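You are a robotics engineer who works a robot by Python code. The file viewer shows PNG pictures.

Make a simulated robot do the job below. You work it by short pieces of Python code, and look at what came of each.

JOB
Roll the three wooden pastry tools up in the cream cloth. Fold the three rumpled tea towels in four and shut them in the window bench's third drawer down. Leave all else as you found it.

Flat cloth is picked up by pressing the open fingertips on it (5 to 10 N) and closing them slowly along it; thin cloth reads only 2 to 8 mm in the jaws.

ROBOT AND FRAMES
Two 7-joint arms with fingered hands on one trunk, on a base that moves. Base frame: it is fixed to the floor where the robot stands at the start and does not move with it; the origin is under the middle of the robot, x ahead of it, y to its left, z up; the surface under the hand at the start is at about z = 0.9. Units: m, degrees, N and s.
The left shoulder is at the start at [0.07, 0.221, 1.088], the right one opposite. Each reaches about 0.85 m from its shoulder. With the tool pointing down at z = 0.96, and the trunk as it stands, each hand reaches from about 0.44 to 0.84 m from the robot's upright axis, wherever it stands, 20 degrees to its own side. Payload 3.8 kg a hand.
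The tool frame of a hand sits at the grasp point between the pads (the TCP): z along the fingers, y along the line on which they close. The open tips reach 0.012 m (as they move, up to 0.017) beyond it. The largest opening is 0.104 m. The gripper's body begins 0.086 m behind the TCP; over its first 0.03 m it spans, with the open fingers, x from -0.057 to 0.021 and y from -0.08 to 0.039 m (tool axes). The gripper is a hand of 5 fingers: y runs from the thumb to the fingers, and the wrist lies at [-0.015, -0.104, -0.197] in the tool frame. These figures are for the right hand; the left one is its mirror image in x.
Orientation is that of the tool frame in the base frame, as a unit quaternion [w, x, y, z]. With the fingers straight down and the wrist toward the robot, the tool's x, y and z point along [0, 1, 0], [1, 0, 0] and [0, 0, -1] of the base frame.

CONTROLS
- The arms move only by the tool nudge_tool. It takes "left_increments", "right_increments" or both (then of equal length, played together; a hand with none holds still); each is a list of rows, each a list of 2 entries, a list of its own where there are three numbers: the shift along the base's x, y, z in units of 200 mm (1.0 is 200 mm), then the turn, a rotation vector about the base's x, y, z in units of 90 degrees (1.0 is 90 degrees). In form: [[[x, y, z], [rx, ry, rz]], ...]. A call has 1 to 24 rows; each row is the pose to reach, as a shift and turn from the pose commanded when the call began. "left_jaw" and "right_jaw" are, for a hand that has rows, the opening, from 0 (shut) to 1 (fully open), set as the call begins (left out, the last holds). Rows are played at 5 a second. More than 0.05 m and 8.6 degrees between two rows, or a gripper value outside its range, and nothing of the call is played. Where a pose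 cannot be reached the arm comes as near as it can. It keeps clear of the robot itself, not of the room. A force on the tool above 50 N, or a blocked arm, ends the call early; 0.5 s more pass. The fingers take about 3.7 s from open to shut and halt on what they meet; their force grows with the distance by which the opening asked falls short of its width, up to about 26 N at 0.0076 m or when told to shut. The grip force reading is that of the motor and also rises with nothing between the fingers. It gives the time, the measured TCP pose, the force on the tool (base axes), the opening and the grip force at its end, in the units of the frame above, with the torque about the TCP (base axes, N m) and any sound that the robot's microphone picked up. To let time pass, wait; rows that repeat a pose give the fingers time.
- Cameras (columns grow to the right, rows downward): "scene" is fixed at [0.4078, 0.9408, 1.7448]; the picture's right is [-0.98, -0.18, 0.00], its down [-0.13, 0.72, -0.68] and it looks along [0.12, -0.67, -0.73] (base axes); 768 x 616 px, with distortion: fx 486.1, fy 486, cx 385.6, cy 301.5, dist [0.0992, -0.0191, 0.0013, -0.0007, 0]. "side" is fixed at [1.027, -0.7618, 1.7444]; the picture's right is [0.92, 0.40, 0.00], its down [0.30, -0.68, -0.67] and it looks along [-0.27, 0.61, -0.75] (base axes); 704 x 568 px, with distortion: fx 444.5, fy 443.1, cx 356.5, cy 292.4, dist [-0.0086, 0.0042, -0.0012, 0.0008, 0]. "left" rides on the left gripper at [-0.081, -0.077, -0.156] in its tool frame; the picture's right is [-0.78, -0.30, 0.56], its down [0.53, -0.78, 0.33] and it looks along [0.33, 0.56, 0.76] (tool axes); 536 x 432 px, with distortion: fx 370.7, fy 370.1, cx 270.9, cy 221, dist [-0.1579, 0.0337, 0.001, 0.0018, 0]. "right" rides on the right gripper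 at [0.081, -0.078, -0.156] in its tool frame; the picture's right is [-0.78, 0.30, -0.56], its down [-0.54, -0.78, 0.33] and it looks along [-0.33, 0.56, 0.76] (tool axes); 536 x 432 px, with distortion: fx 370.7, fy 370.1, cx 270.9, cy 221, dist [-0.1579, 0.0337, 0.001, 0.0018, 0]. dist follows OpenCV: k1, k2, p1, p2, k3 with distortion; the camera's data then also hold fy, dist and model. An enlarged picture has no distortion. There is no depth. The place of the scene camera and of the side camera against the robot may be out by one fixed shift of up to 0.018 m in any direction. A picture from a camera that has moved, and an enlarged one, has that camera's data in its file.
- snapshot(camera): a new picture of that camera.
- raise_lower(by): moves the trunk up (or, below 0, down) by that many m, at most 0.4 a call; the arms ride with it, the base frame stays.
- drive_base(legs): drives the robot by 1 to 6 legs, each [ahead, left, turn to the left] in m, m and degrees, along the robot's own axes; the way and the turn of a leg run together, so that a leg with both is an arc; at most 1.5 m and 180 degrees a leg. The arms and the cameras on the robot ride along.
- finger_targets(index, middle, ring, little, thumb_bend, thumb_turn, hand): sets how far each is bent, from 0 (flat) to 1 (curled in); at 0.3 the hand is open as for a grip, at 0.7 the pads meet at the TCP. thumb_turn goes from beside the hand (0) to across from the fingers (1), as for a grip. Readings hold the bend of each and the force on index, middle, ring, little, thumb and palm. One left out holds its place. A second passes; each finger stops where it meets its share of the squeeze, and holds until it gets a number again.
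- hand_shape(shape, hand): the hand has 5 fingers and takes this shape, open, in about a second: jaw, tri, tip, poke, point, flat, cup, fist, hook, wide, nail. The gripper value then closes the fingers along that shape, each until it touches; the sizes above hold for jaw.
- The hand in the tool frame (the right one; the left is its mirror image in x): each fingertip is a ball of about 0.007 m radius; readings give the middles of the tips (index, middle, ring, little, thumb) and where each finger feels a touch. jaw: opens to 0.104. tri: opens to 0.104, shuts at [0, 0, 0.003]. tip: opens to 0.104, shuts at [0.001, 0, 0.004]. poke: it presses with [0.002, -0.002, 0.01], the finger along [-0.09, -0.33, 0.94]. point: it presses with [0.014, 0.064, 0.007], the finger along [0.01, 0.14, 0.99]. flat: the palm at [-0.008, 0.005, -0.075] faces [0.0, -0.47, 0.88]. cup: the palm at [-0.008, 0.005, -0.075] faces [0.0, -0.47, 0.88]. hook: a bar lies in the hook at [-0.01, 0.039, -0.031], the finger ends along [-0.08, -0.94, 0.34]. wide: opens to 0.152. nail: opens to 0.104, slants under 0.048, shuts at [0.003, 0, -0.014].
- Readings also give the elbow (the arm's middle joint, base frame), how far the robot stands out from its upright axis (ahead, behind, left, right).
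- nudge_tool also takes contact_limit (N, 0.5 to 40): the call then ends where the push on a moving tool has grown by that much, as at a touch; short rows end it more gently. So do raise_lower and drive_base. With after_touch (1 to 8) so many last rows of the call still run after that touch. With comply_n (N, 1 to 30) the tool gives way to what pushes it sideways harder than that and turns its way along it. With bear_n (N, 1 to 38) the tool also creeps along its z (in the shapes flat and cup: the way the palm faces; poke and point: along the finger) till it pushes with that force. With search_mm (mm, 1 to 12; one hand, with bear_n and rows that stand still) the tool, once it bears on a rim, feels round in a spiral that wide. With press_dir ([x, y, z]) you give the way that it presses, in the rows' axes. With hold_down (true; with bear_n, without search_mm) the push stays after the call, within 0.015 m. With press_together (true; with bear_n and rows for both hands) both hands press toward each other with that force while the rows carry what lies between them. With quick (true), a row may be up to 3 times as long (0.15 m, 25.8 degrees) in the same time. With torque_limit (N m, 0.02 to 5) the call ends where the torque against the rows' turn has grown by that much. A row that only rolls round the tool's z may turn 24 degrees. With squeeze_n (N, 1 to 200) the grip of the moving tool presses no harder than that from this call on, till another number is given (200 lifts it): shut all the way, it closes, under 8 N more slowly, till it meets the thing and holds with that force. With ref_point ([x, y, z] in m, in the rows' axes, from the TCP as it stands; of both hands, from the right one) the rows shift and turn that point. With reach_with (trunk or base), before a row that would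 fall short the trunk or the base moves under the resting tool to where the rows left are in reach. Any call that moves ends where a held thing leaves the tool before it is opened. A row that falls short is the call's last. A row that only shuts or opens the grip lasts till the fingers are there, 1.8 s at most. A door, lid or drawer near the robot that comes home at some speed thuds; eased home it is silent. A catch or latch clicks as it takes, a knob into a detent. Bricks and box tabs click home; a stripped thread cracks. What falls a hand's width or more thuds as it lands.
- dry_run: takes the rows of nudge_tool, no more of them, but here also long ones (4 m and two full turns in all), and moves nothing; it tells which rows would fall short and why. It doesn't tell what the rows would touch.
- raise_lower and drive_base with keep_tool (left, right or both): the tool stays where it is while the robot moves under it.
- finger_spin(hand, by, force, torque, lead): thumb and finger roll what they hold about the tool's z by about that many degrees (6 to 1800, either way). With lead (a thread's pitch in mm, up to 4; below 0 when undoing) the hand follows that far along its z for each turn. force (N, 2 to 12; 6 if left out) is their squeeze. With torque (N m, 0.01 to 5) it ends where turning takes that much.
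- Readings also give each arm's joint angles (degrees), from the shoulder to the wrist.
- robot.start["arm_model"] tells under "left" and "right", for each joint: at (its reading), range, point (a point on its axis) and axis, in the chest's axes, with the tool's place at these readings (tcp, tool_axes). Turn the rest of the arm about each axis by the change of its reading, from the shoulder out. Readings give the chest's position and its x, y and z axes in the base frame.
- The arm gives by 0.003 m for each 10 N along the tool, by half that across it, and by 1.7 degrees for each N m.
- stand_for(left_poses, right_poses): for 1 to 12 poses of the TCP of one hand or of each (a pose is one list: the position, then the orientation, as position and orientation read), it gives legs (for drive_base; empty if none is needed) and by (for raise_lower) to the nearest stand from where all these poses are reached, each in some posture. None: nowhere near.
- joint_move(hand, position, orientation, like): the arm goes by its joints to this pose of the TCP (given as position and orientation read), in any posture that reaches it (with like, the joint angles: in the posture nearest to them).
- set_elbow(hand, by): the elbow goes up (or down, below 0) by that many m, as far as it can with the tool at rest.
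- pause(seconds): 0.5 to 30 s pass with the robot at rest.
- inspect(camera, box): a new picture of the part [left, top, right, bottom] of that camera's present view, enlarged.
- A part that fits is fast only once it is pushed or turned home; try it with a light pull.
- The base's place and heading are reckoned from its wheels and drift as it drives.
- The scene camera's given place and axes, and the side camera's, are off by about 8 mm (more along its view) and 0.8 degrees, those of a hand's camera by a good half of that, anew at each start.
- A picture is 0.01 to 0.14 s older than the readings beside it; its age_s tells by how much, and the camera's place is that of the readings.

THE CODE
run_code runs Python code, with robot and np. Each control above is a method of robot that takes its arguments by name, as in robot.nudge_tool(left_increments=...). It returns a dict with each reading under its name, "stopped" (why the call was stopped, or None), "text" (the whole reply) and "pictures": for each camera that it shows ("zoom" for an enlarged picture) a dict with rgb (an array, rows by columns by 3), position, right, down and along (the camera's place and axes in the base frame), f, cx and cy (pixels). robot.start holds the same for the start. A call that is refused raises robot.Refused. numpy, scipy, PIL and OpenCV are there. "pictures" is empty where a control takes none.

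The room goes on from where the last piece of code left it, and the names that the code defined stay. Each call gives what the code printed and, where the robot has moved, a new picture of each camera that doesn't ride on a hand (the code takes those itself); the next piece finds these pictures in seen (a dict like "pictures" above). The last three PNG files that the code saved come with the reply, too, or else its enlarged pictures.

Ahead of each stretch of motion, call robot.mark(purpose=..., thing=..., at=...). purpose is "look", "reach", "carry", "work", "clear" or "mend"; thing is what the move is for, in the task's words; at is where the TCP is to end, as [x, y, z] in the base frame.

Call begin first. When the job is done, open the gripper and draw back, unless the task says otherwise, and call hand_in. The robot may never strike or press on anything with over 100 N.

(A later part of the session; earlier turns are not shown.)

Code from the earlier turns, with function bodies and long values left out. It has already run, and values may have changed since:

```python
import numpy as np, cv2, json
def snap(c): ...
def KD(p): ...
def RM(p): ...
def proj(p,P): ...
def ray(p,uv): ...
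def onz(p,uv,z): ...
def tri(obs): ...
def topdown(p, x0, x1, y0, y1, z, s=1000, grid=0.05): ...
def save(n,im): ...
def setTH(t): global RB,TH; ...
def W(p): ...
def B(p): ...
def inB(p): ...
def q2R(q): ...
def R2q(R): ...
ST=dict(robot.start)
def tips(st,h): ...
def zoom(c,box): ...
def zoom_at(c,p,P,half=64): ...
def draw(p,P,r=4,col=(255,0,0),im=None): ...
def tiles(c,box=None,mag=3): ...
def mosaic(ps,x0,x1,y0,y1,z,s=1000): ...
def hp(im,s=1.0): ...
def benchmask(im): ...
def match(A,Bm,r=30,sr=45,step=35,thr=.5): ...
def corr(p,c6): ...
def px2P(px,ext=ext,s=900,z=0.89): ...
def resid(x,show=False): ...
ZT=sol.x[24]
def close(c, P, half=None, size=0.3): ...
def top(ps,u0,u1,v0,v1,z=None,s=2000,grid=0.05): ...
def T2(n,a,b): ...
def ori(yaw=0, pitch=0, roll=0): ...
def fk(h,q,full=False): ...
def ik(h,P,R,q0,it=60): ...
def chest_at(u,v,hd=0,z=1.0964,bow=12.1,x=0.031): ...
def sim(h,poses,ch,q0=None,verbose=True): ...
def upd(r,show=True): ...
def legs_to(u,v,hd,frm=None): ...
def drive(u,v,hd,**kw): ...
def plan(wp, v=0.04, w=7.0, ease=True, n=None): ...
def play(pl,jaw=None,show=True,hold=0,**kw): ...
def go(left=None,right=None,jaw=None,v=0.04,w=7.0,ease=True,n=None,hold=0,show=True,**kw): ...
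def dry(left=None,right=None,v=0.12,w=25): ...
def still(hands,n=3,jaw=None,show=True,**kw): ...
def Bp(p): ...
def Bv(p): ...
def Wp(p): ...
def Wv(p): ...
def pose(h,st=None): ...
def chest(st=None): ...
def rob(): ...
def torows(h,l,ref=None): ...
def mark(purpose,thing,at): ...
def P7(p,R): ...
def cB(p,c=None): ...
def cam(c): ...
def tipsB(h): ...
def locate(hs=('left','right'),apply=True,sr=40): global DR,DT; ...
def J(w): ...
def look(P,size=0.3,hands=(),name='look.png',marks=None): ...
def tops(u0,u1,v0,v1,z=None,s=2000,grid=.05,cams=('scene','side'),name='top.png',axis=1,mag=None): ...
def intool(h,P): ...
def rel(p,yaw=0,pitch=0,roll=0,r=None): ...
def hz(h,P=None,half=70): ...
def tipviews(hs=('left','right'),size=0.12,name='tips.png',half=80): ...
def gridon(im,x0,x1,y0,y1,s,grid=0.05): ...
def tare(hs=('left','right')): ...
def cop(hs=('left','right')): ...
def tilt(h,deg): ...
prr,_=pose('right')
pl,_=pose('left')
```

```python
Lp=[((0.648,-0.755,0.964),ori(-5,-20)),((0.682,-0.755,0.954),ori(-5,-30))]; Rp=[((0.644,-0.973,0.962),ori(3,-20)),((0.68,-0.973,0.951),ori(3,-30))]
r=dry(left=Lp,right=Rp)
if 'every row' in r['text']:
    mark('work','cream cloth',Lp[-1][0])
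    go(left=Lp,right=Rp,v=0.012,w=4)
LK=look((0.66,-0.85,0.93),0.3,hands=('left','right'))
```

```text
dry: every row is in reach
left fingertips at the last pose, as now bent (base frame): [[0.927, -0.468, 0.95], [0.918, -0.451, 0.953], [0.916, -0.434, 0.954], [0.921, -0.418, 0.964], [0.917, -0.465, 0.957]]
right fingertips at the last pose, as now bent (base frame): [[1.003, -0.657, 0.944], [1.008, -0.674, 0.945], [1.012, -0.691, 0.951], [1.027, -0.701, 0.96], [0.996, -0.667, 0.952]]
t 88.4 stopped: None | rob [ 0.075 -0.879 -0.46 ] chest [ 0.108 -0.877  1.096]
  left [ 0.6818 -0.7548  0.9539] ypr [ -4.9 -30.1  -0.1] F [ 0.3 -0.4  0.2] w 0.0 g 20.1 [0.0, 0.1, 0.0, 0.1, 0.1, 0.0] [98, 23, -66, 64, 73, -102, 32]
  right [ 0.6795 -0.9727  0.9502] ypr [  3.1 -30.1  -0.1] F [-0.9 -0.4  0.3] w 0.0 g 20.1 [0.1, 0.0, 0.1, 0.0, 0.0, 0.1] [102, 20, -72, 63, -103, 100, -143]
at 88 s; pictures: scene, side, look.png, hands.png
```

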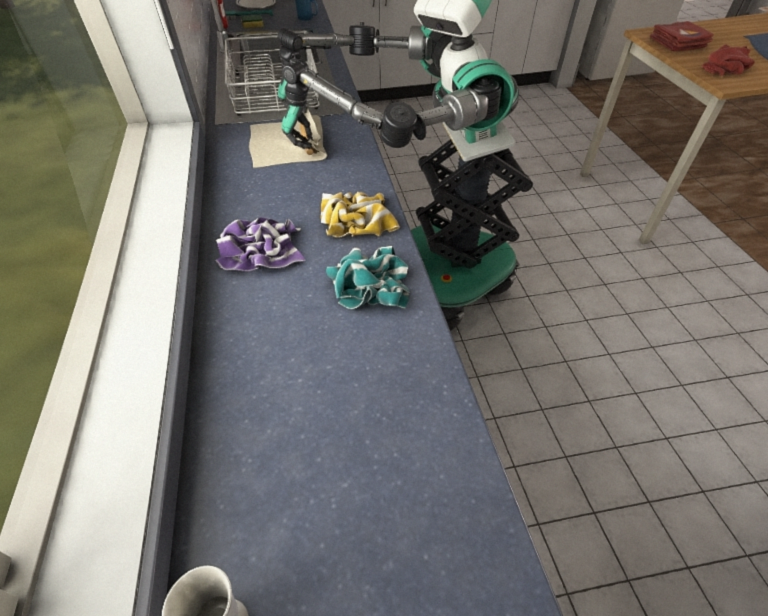

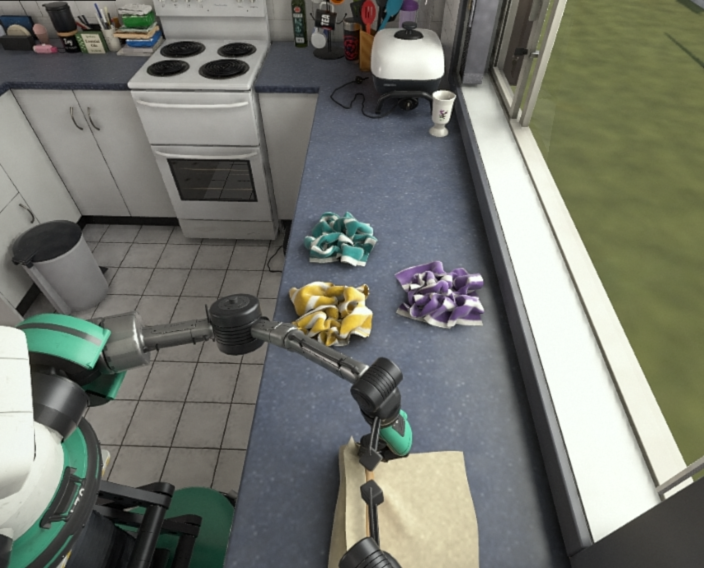

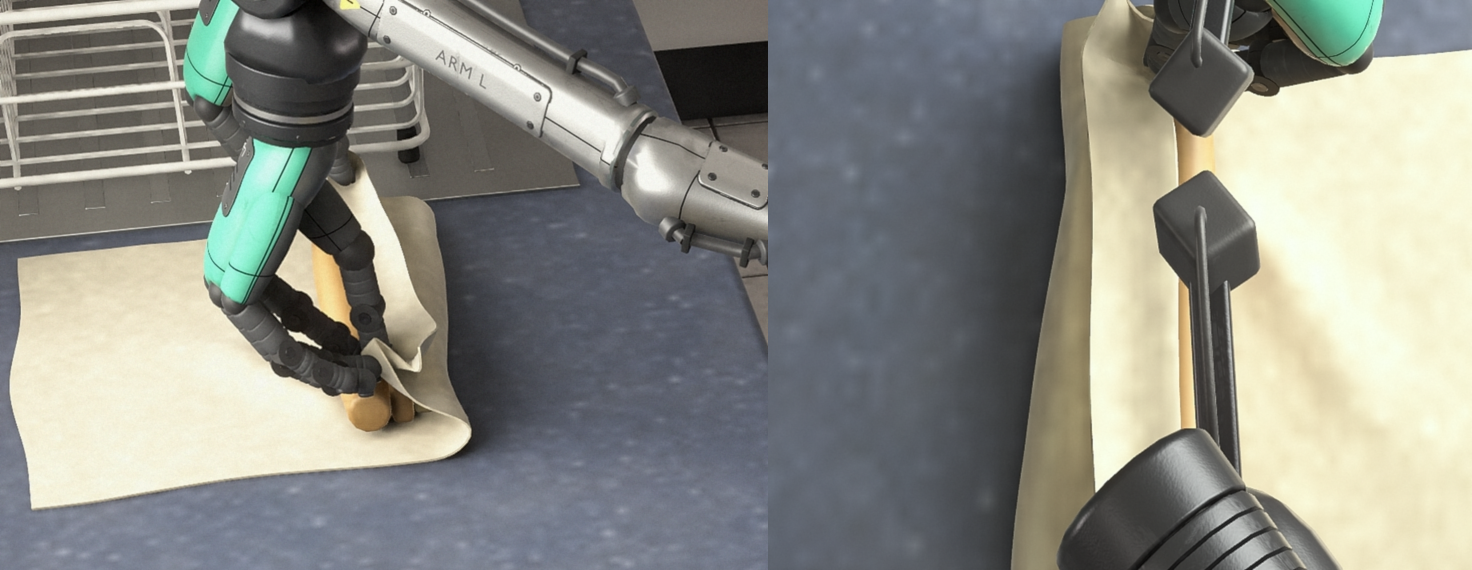

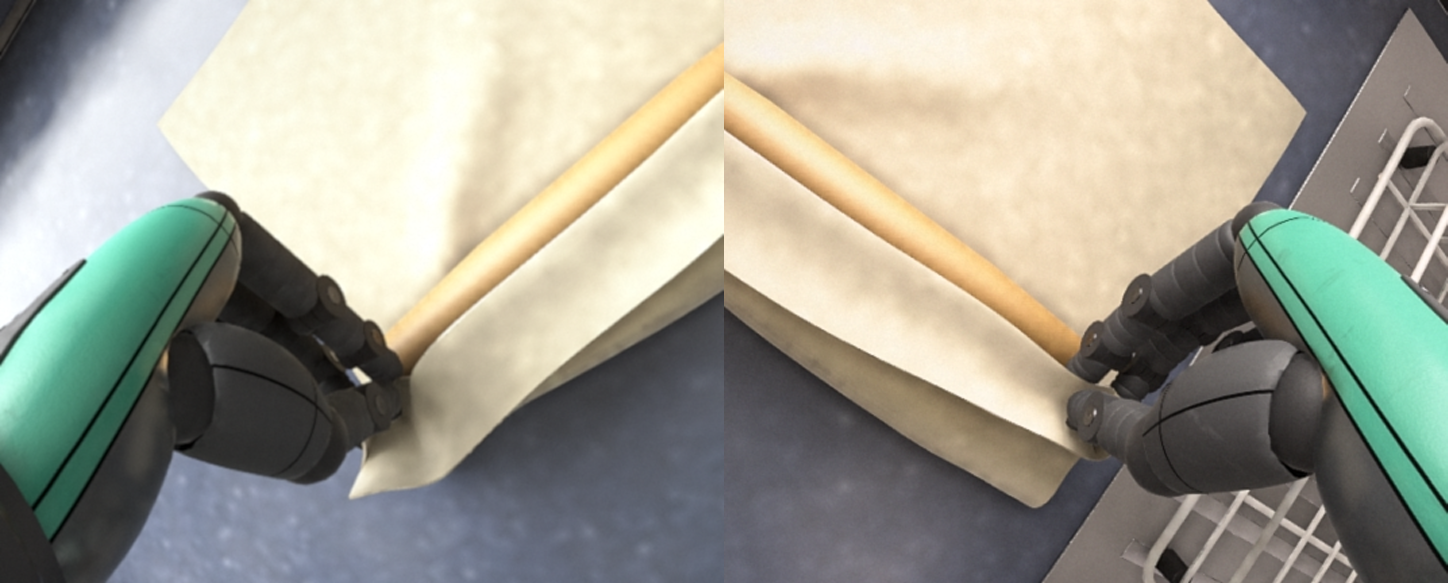

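```python
pl,_=pose('left'); prr,_=pose('right')
mark('clear','cream cloth',pl+[.035,0,.04])
go(left=[(pl+[.008,0,.002],None)],right=[(prr+[.008,0,.003],None)],jaw={'left':J(0.022),'right':J(0.022)},n=5,ease=False)
LK=look((0.66,-0.85,0.93),0.3,hands=('left','right'))
```

```text
t 89.9 stopped: None | rob [ 0.075 -0.879 -0.46 ] chest [ 0.108 -0.877  1.096]
  left [ 0.69   -0.7547  0.9563] ypr [ -4.9 -29.9   0. ] F [0.5 0.4 0.1] w 0.0235 g 0.0 [0.0, 0.0, 0.0, 0.0, 0.0, 0.0] [99, 21, -66, 60, 72, -102, 31]
  right [ 0.6884 -0.9734  0.9537] ypr [  3.2 -29.9  -0.2] F [-0.6 -1.   0.4] w 0.0237 g 0.1 [0.0, 0.0, 0.0, 0.0, 0.1, 0.0] [102, 19, -73, 59, -103, 99, -145]
at 90 s; pictures: scene, side, look.png, hands.png
```

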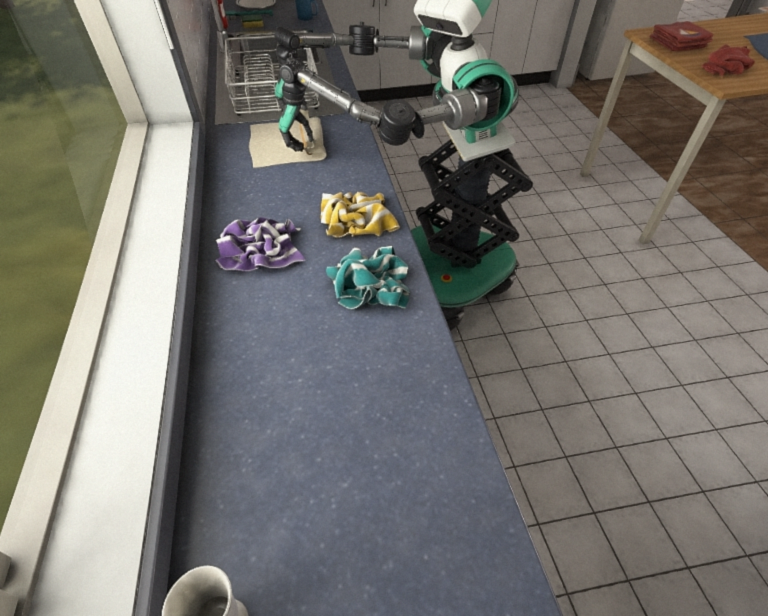

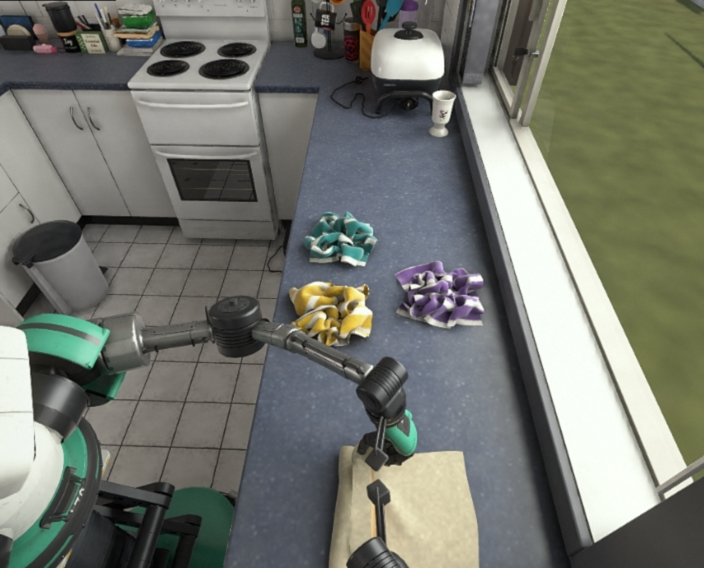

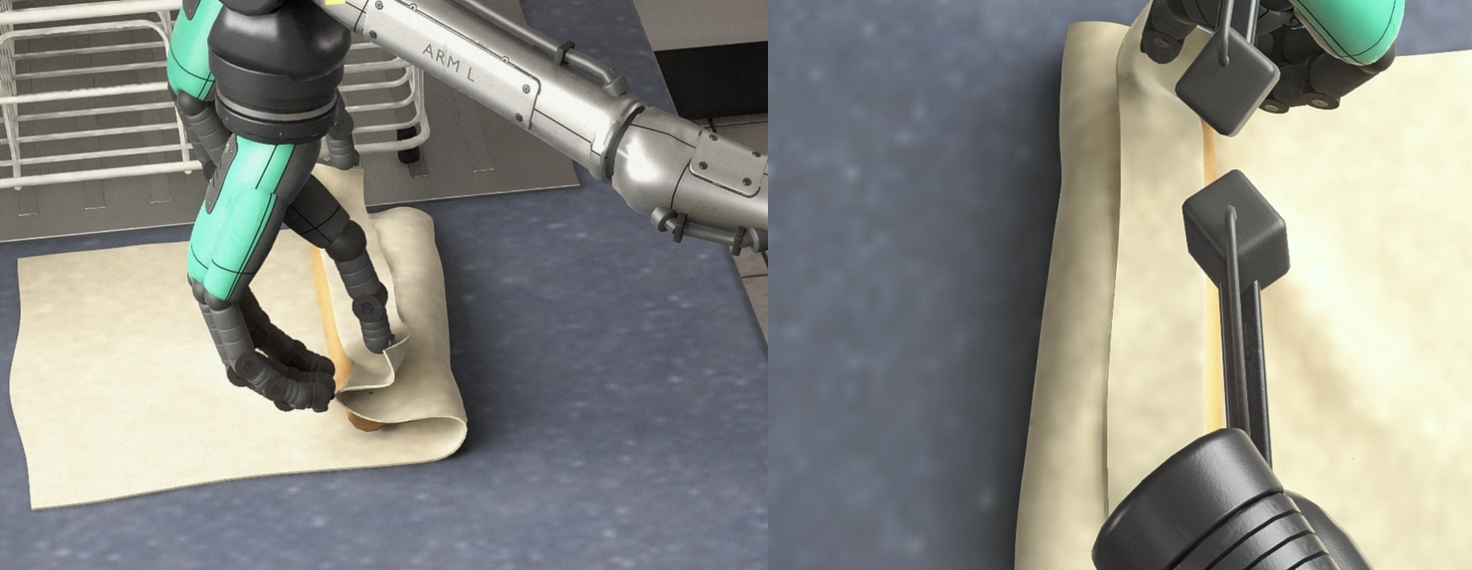

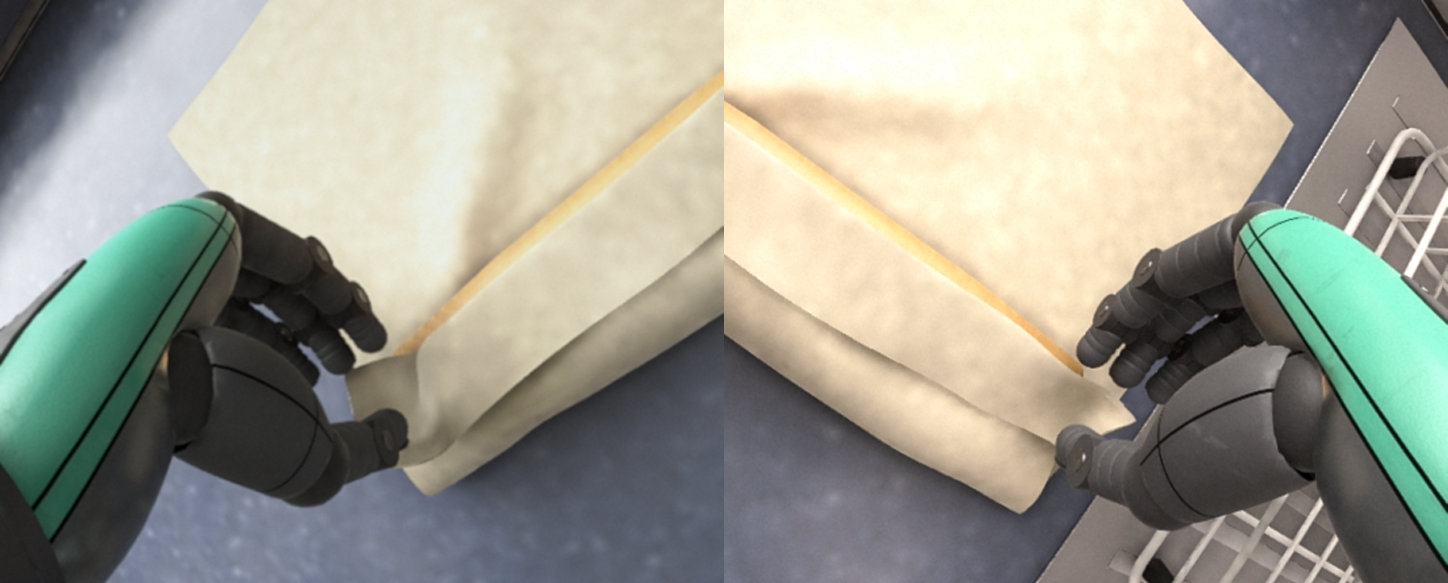

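```python
pl,_=pose('left'); prr,_=pose('right')
go(left=[(pl+[.025,0,.004],ori(-5,-24)),(pl+[.05,0,.03],ori(-5,-12))],right=[(prr+[.025,0,.004],ori(3,-24)),(prr+[.05,0,.03],ori(3,-12))],v=0.012)
LK=look((0.66,-0.85,0.93),0.3,hands=('left','right'))
```

```text
t 91.9 stopped: None | rob [ 0.075 -0.879 -0.46 ] chest [ 0.109 -0.877  1.095]
  left [ 0.74   -0.7556  0.9854] ypr [ -5.1 -12.3  -0.1] F [ 0.4 -0.1 -0.1] w 0.0235 g 0.0 [0.0, 0.1, 0.0, 0.0, 0.1, 0.0] [101, 25, -67, 66, 66, -89, 32]
  right [ 0.7387 -0.9737  0.9832] ypr [  2.9 -12.1   0.3] F [-0.1 -0.4  0.3] w 0.0235 g 0.1 [0.0, 0.2, 0.0, 0.0, 0.0, 0.0] [104, 22, -73, 66, -111, 87, -142]
at 92 s; pictures: scene, side, look.png, hands.png
```

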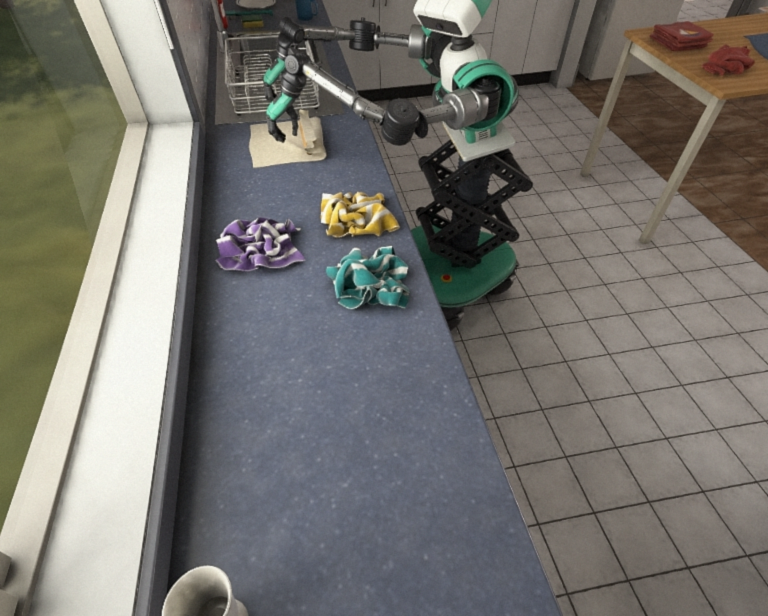

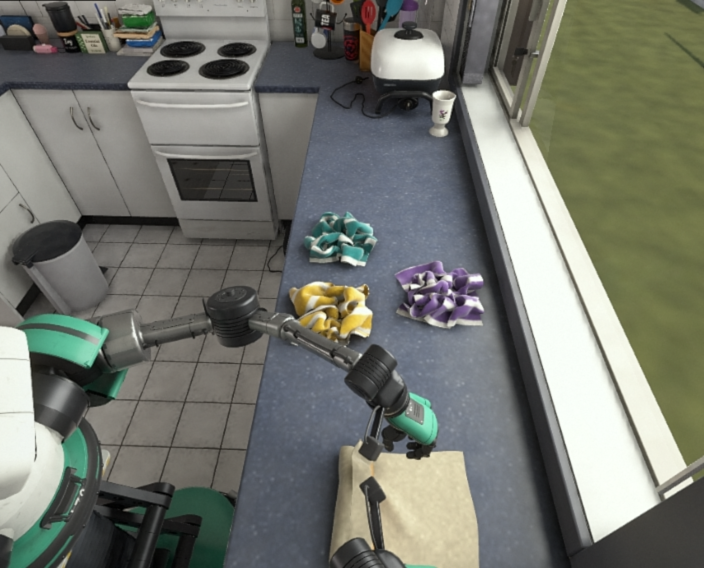

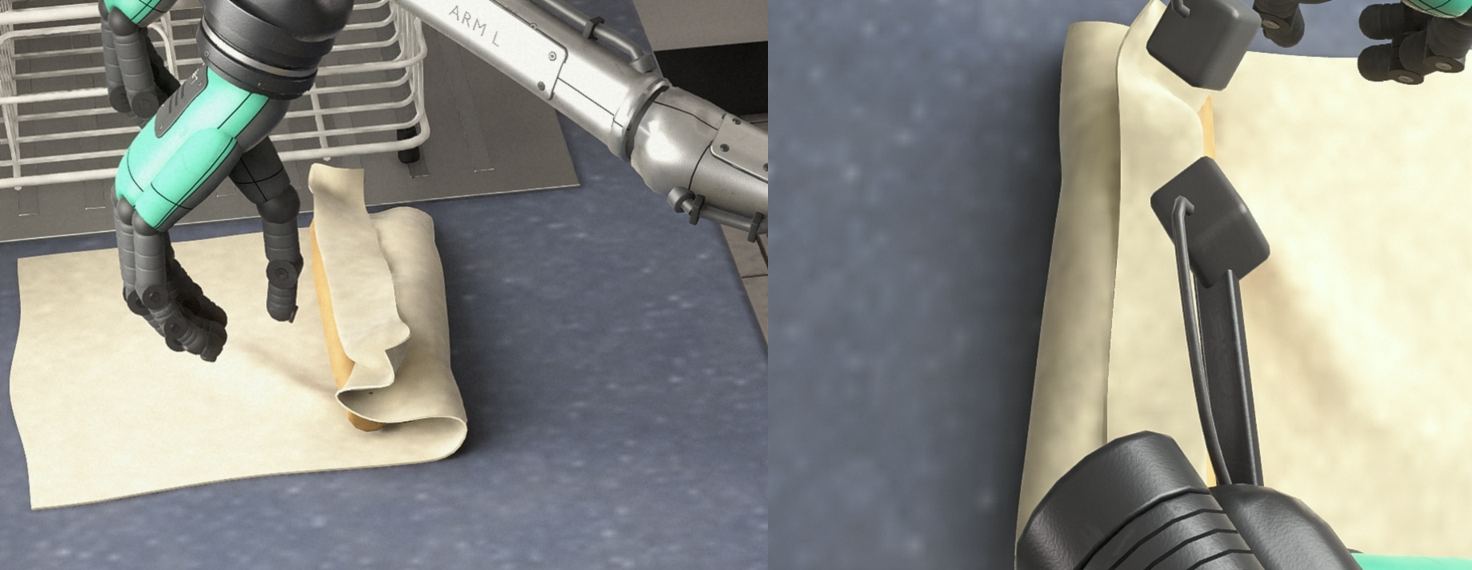

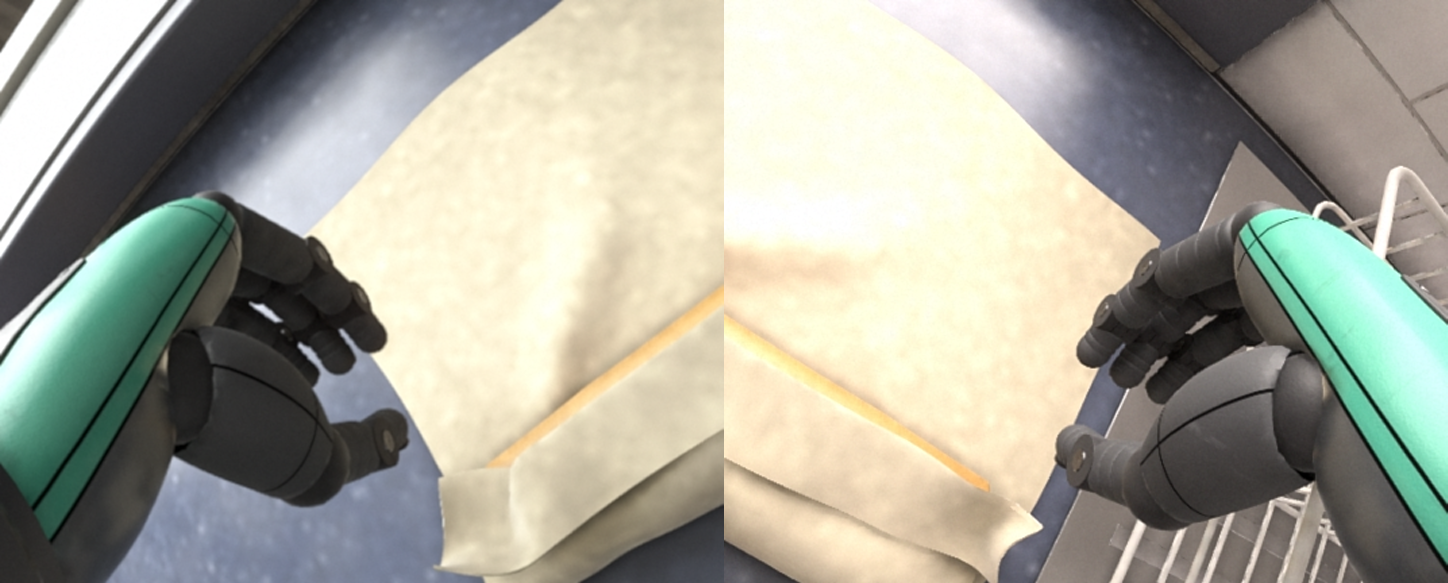

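```python
def onv(p,uv,v):
    d=ray(p,uv); t=(v-p['position'][1])/d[:,1]; return p['position']+d*t[:,None]
sc=LK['scene']
print('left end',onv(sc,[(466,430),(440,416),(400,421),(338,397),(390,381),(385,351),(420,461),(366,412)],-0.728).round(3))
print('right end',onv(sc,[(310,168),(362,169),(400,208),(432,215)],-0.995).round(3))
print('hem edge by side',onz(LK['side'],[(352,100),(347,200),(342,330),(339,440)],0.955).round(3))
print('rear by side',onz(LK['side'],[(296,60),(288,200),(262,400),(248,550)],0.918).round(3))
print('pin front by side',onz(LK['side'],[(447,140),(443,475)],0.92).round(3))
for vv,px in((-0.775,(408,337)),(-0.80,(398,305)),(-0.86,(388,265)),(-0.93,(370,218))):
    for v2 in(vv-.02,vv,vv+.02): print(px,v2,onv(sc,[px],v2).round(3))
z=close('scene',(0.66,-0.85,0.93),size=0.1)
o=tops(0.56,0.76,-1.04,-0.68,z=0.94,s=1400,grid=.02,cams=('side','left','right'))
```

```text
left end [[ 0.632 -0.728  0.919]
 [ 0.645 -0.728  0.929]
 [ 0.666 -0.728  0.928]
 [ 0.697 -0.728  0.946]
 [ 0.669 -0.728  0.952]
 [ 0.67  -0.728  0.97 ]
 [ 0.658 -0.728  0.903]
 [ 0.684 -0.728  0.936]]
right end [[ 0.69  -0.995  0.946]
 [ 0.659 -0.995  0.942]
 [ 0.639 -0.995  0.916]
 [ 0.621 -0.995  0.91 ]]
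hem edge by side [[ 0.656 -0.773  0.955]
 [ 0.656 -0.811  0.955]
 [ 0.656 -0.858  0.955]
 [ 0.656 -0.895  0.955]]
rear by side [[ 0.631 -0.742  0.918]
 [ 0.631 -0.8    0.918]
 [ 0.626 -0.874  0.918]
 [ 0.624 -0.923  0.918]]
pin front by side [[ 0.695 -0.774  0.92 ]
 [ 0.695 -0.897  0.92 ]]
(408, 337) -0.795 [[ 0.654 -0.795  0.94 ]]
(408, 337) -0.775 [[ 0.655 -0.775  0.951]]
(408, 337) -0.755 [[ 0.656 -0.755  0.962]]
(398, 305) -0.8200000000000001 [[ 0.656 -0.82   0.946]]
(398, 305) -0.8 [[ 0.657 -0.8    0.957]]
(398, 305) -0.78 [[ 0.658 -0.78   0.967]]
(388, 265) -0.88 [[ 0.656 -0.88   0.939]]
(388, 265) -0.86 [[ 0.657 -0.86   0.95 ]]
(388, 265) -0.84 [[ 0.658 -0.84   0.96 ]]
(370, 218) -0.9500000000000001 [[ 0.66  -0.95   0.934]]
(370, 218) -0.93 [[ 0.661 -0.93   0.943]]
(370, 218) -0.91 [[ 0.662 -0.91   0.953]]
at 92 s; pictures: top.png
```

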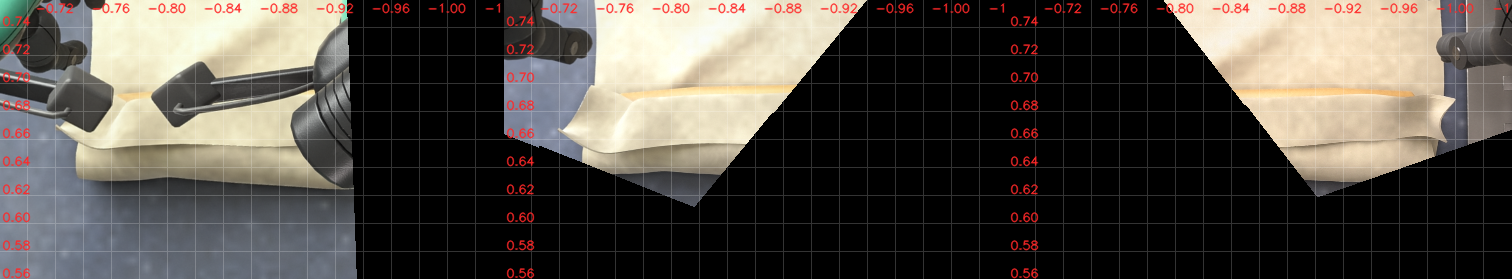

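```python
def by(pt,tool,R): return (np.array(pt,float)-R@np.array(tool,float),R)
THB=(0,-0.038,0.003)
RL,RR=ori(-20,12),ori(20,12)
vl,vr=-0.785,-0.945
Lp=[by((0.665,-0.775,0.982),THB,ori(-14,4)),by((0.632,vl,0.965),THB,RL),by((0.630,vl,0.946),THB,RL)]
Rp=[by((0.665,-0.955,0.98),THB,ori(14,4)),by((0.63,vr,0.963),THB,RR),by((0.628,vr,0.94),THB,RR)]
r=dry(left=Lp,right=Rp,v=0.05,w=8)
if 'every row' in r['text']:
    mark('mend','cream cloth',Lp[-1][0])
    go(left=Lp,right=Rp,jaw={'left':J(0.06),'right':J(0.06)},v=0.02)
print(tipsB('left')[4],tipsB('right')[4])
LK=look((0.66,-0.85,0.93),0.2,hands=('left','right'))
```

```text
dry: every row is in reach
left fingertips at the last pose, as now bent (base frame): [[0.943, -0.512, 0.958], [0.942, -0.495, 0.958], [0.942, -0.479, 0.962], [0.941, -0.463, 0.975], [0.906, -0.507, 0.951]]
right fingertips at the last pose, as now bent (base frame): [[0.98, -0.617, 0.951], [0.992, -0.629, 0.952], [1.002, -0.641, 0.955], [1.012, -0.654, 0.968], [0.957, -0.645, 0.945]]
t 94.0 stopped: None | rob [ 0.075 -0.879 -0.46 ] chest [ 0.108 -0.877  1.095]
  left [ 0.6635 -0.7974  0.9574] ypr [-20.  12.   0.] F [ 0.2 -0.3  0. ] w 0.0585 g 0.2 [0.0, 0.0, 0.0, 0.0, 0.1, 0.1] [88, 46, -66, 112, 52, -70, 45]
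  right [ 0.6618 -0.9319  0.9509] ypr [19.8 11.9 -0.1] F [1.  0.1 0.4] w 0.0601 g 0.0 [0.1, 0.1, 0.0, 0.0, 0.0, 0.0] [93, 43, -74, 111, -129, 68, -130]
[ 0.62891765 -0.78466204  0.94690282] [ 0.62666323 -0.94436542  0.93956418]
at 94 s; pictures: scene, side, look.png, hands.png
```

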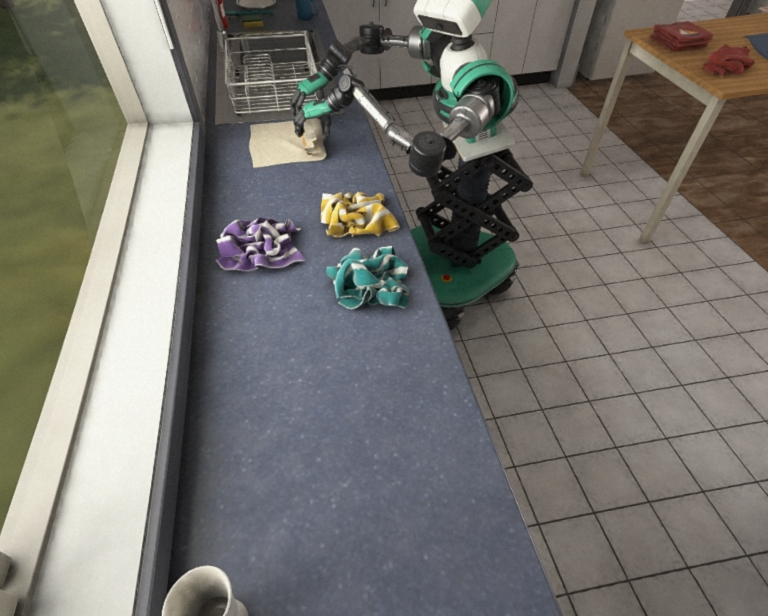

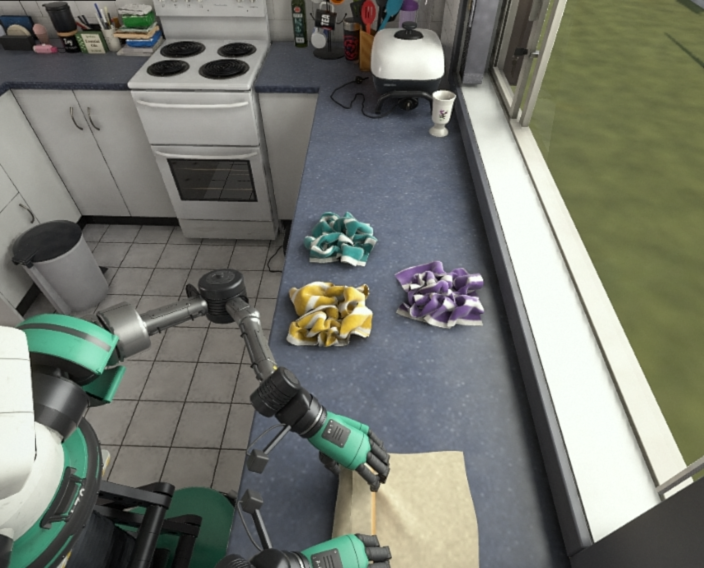

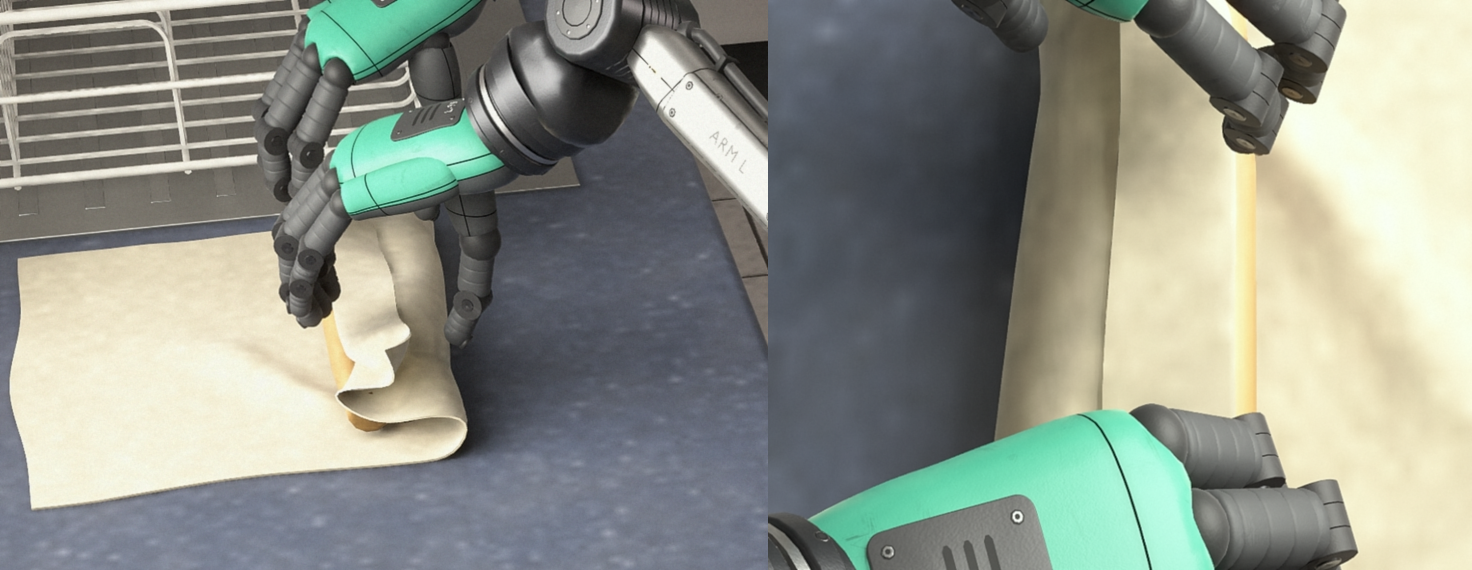

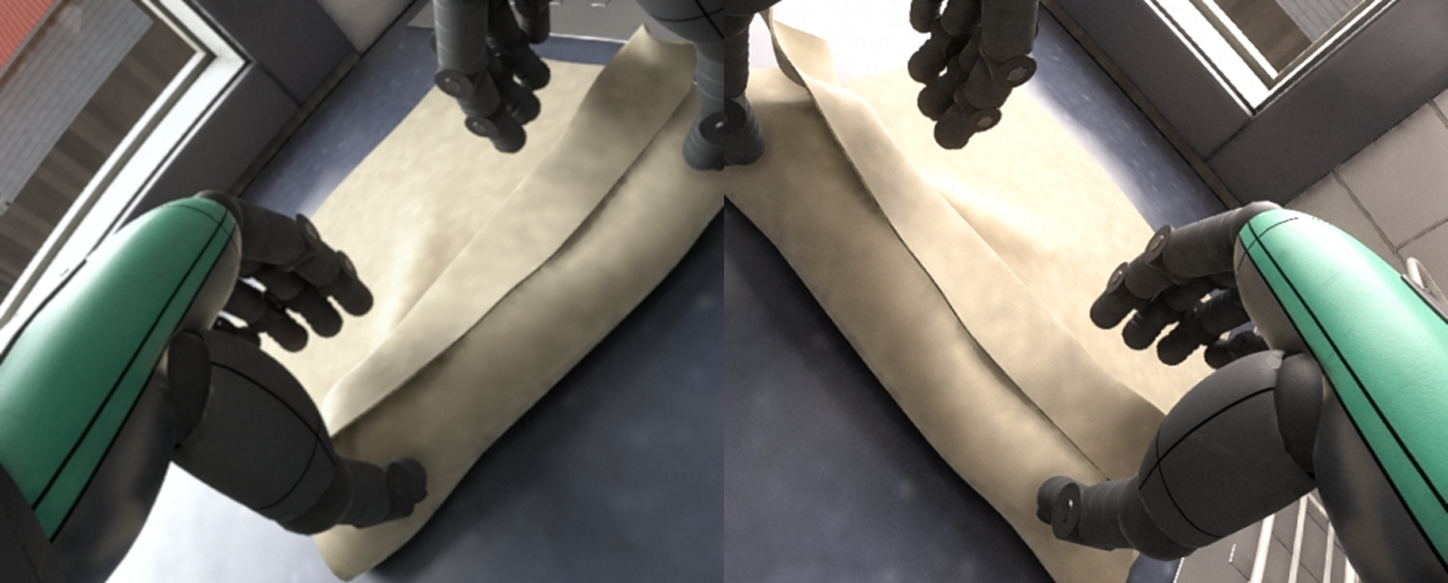

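```python
def onu(p,uv,u):
    d=ray(p,uv); t=(u-p['position'][0])/d[:,0]; return p['position']+d*t[:,None]
a=np.array([(335,437),(400,388),(470,330),(540,265),(620,180),(690,90)])/1.35
b=(np.array([(805,88),(850,165),(900,240),(965,330),(1030,400),(1100,470)])-[724,0])/1.35
print(onu(LK['left'],a,0.656).round(3)); print(onu(LK['right'],b,0.653).round(3))
ims=[]
for h,P in(('left',(0.656,-0.79,0.945)),('right',(0.656,-0.93,0.94))):
    ims.append(cv2.resize(hz(h,np.array(P),half=110)['rgb'],None,fx=1.4,fy=1.4))
save('a.png',np.hstack(ims))
```

```text
[[ 0.656 -0.776  0.958]
 [ 0.656 -0.805  0.951]
 [ 0.656 -0.838  0.944]
 [ 0.656 -0.874  0.939]
 [ 0.656 -0.921  0.937]
 [ 0.656 -0.968  0.94 ]]
[[ 0.653 -0.779  0.955]
 [ 0.653 -0.81   0.946]
 [ 0.653 -0.841  0.939]
 [ 0.653 -0.881  0.932]
 [ 0.653 -0.916  0.932]
 [ 0.653 -0.955  0.933]]
at 94 s; pictures: a.png
```

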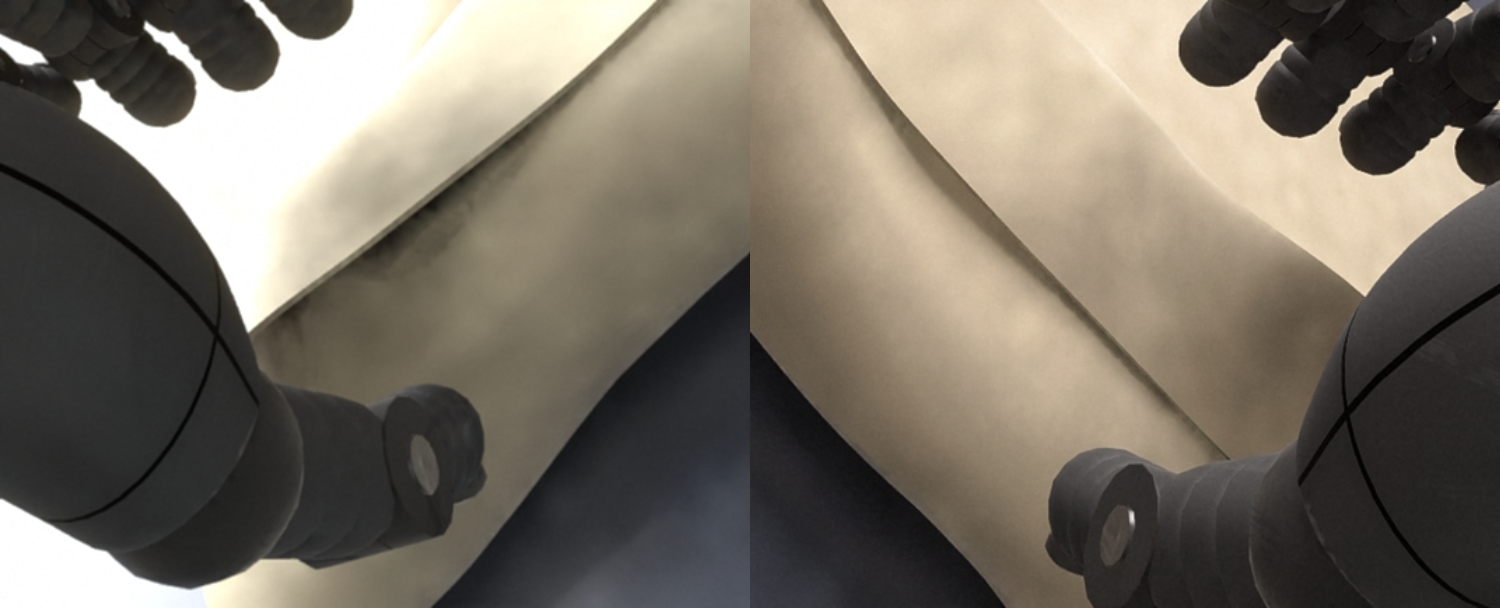

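```python
vr=-0.968
Lp=[by((0.652,vl,0.9465),THB,RL),by((0.672,vl-.005,0.951),THB,RL)]
Rp=[by((0.630,-0.96,0.937),THB,RR),by((0.636,vr,0.931),THB,RR)]
mark('work','cream cloth',Lp[-1][0])
go(left=Lp,right=Rp,v=0.008,ease=False)
LK=look((0.66,-0.85,0.93),0.2,hands=('left','right'))
```

```text
t 95.7 stopped: None | rob [ 0.075 -0.879 -0.46 ] chest [ 0.108 -0.877  1.095]
  left [ 0.7068 -0.8026  0.9622] ypr [-20.1  11.8   0.1] F [-0.  -0.3  0. ] w 0.0585 g 0.0 [0.0, 0.1, 0.0, 0.0, 0.1, 0.0] [89, 40, -66, 101, 53, -68, 39]
  right [ 0.6707 -0.9554  0.9421] ypr [19.9 11.9 -0. ] F [0.8 0.3 0.5] w 0.0601 g 0.1 [0.1, 0.1, 0.0, 0.1, 0.0, 0.1] [92, 46, -74, 110, -128, 65, -133]
at 96 s; pictures: scene, side, look.png, hands.png
```

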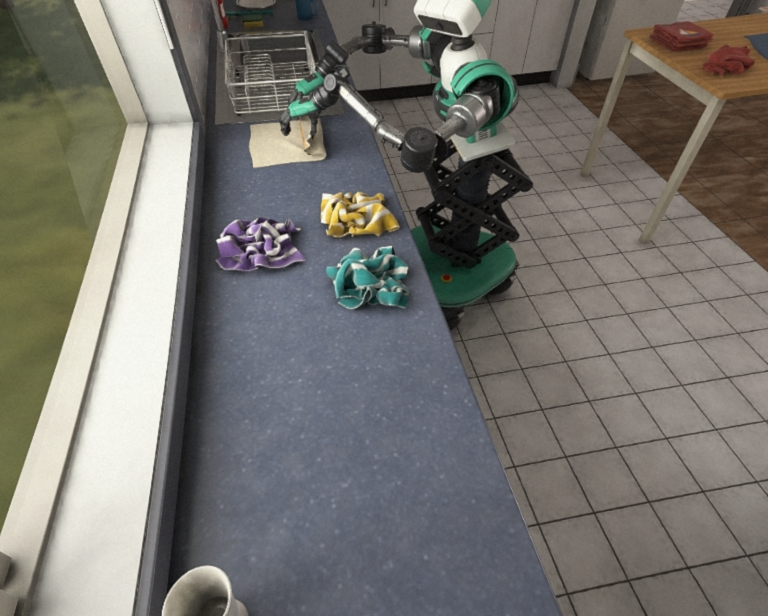

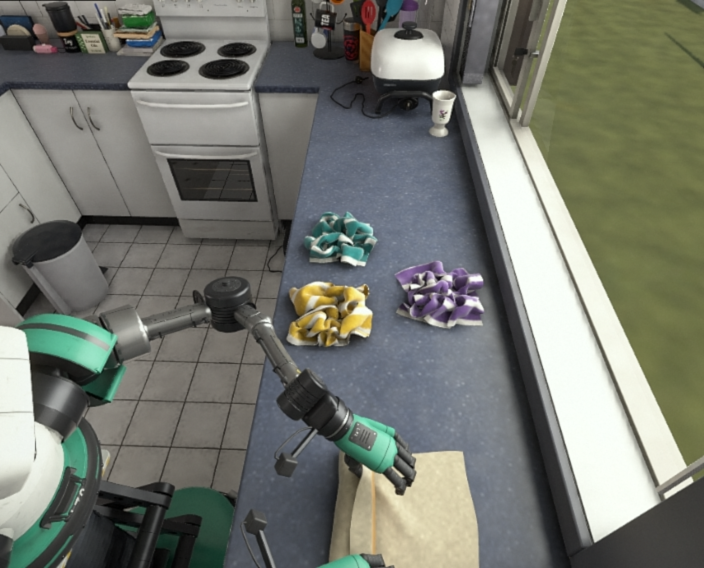

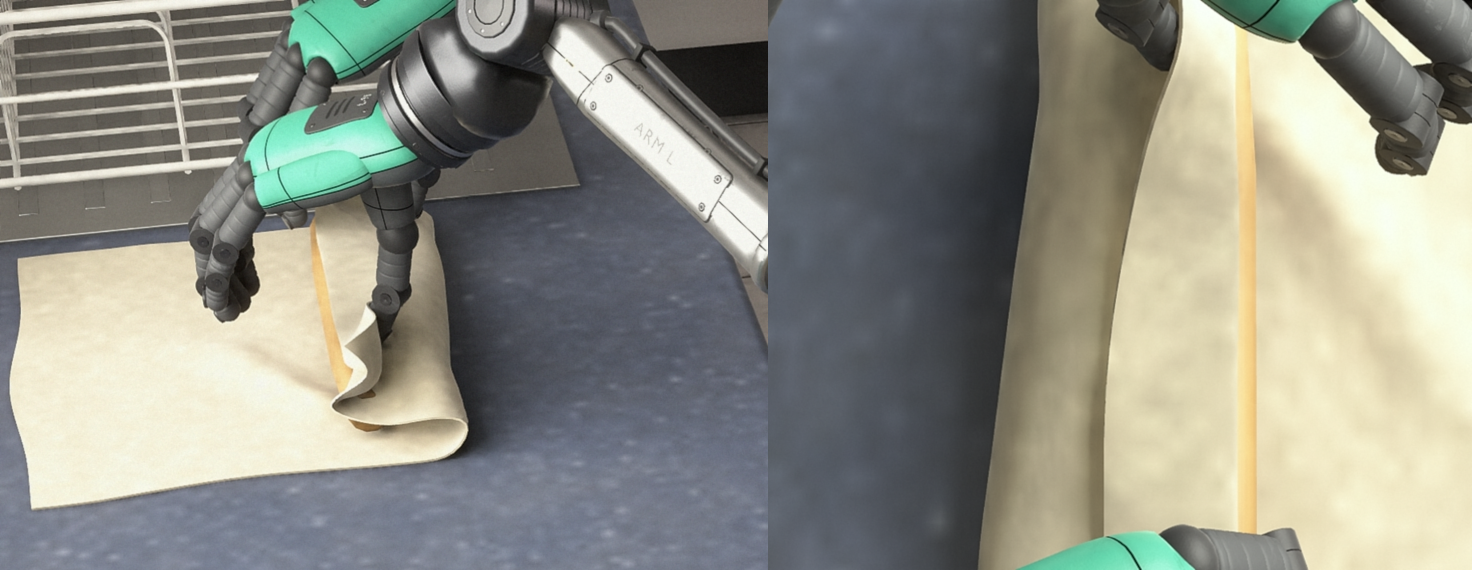

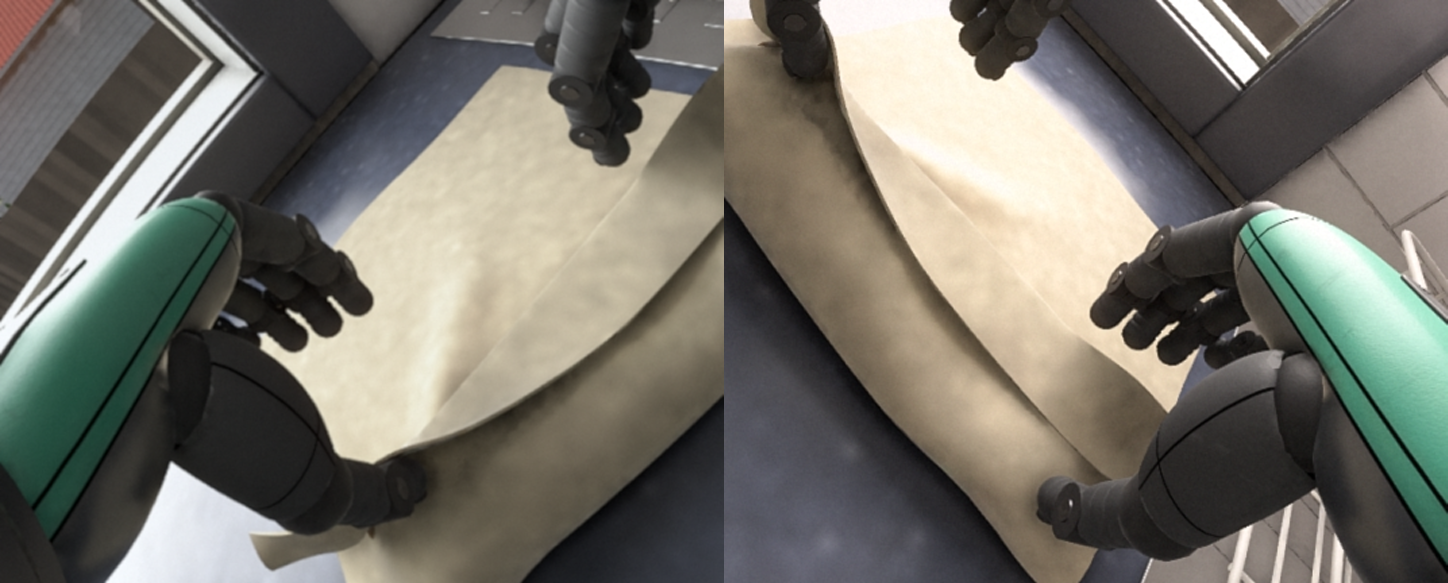

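```python
Lp=[by((0.678,-0.795,0.950),THB,RL),by((0.683,-0.798,0.950),THB,RL),by((0.688,-0.80,0.949),THB,RL)]
Rp=[by((0.654,-0.966,0.931),THB,RR),by((0.664,-0.962,0.938),THB,RR),by((0.68,-0.952,0.945),THB,RR)]
mark('work','cream cloth',Lp[-1][0])
go(left=Lp,right=Rp,v=0.008,ease=False)
LK=look((0.67,-0.85,0.93),0.2,hands=('left','right'))
```

```text
t 97.8 stopped: None | rob [ 0.075 -0.879 -0.46 ] chest [ 0.109 -0.877  1.095]
  left [ 0.7225 -0.8124  0.9591] ypr [-20.1  12.4  -0.4] F [ 0.1 -0.2  0.1] w 0.0585 g 0.0 [0.0, 0.0, 0.0, 0.0, 0.0, 0.0] [90, 38, -68, 97, 52, -65, 39]
  right [ 0.7144 -0.9402  0.9558] ypr [20.2 12.2 -0. ] F [0.6 0.1 0.2] w 0.0601 g 0.1 [0.1, 0.1, 0.1, 0.1, 0.0, 0.0] [94, 39, -74, 99, -126, 63, -138]
at 98 s; pictures: scene, side, look.png, hands.png
```

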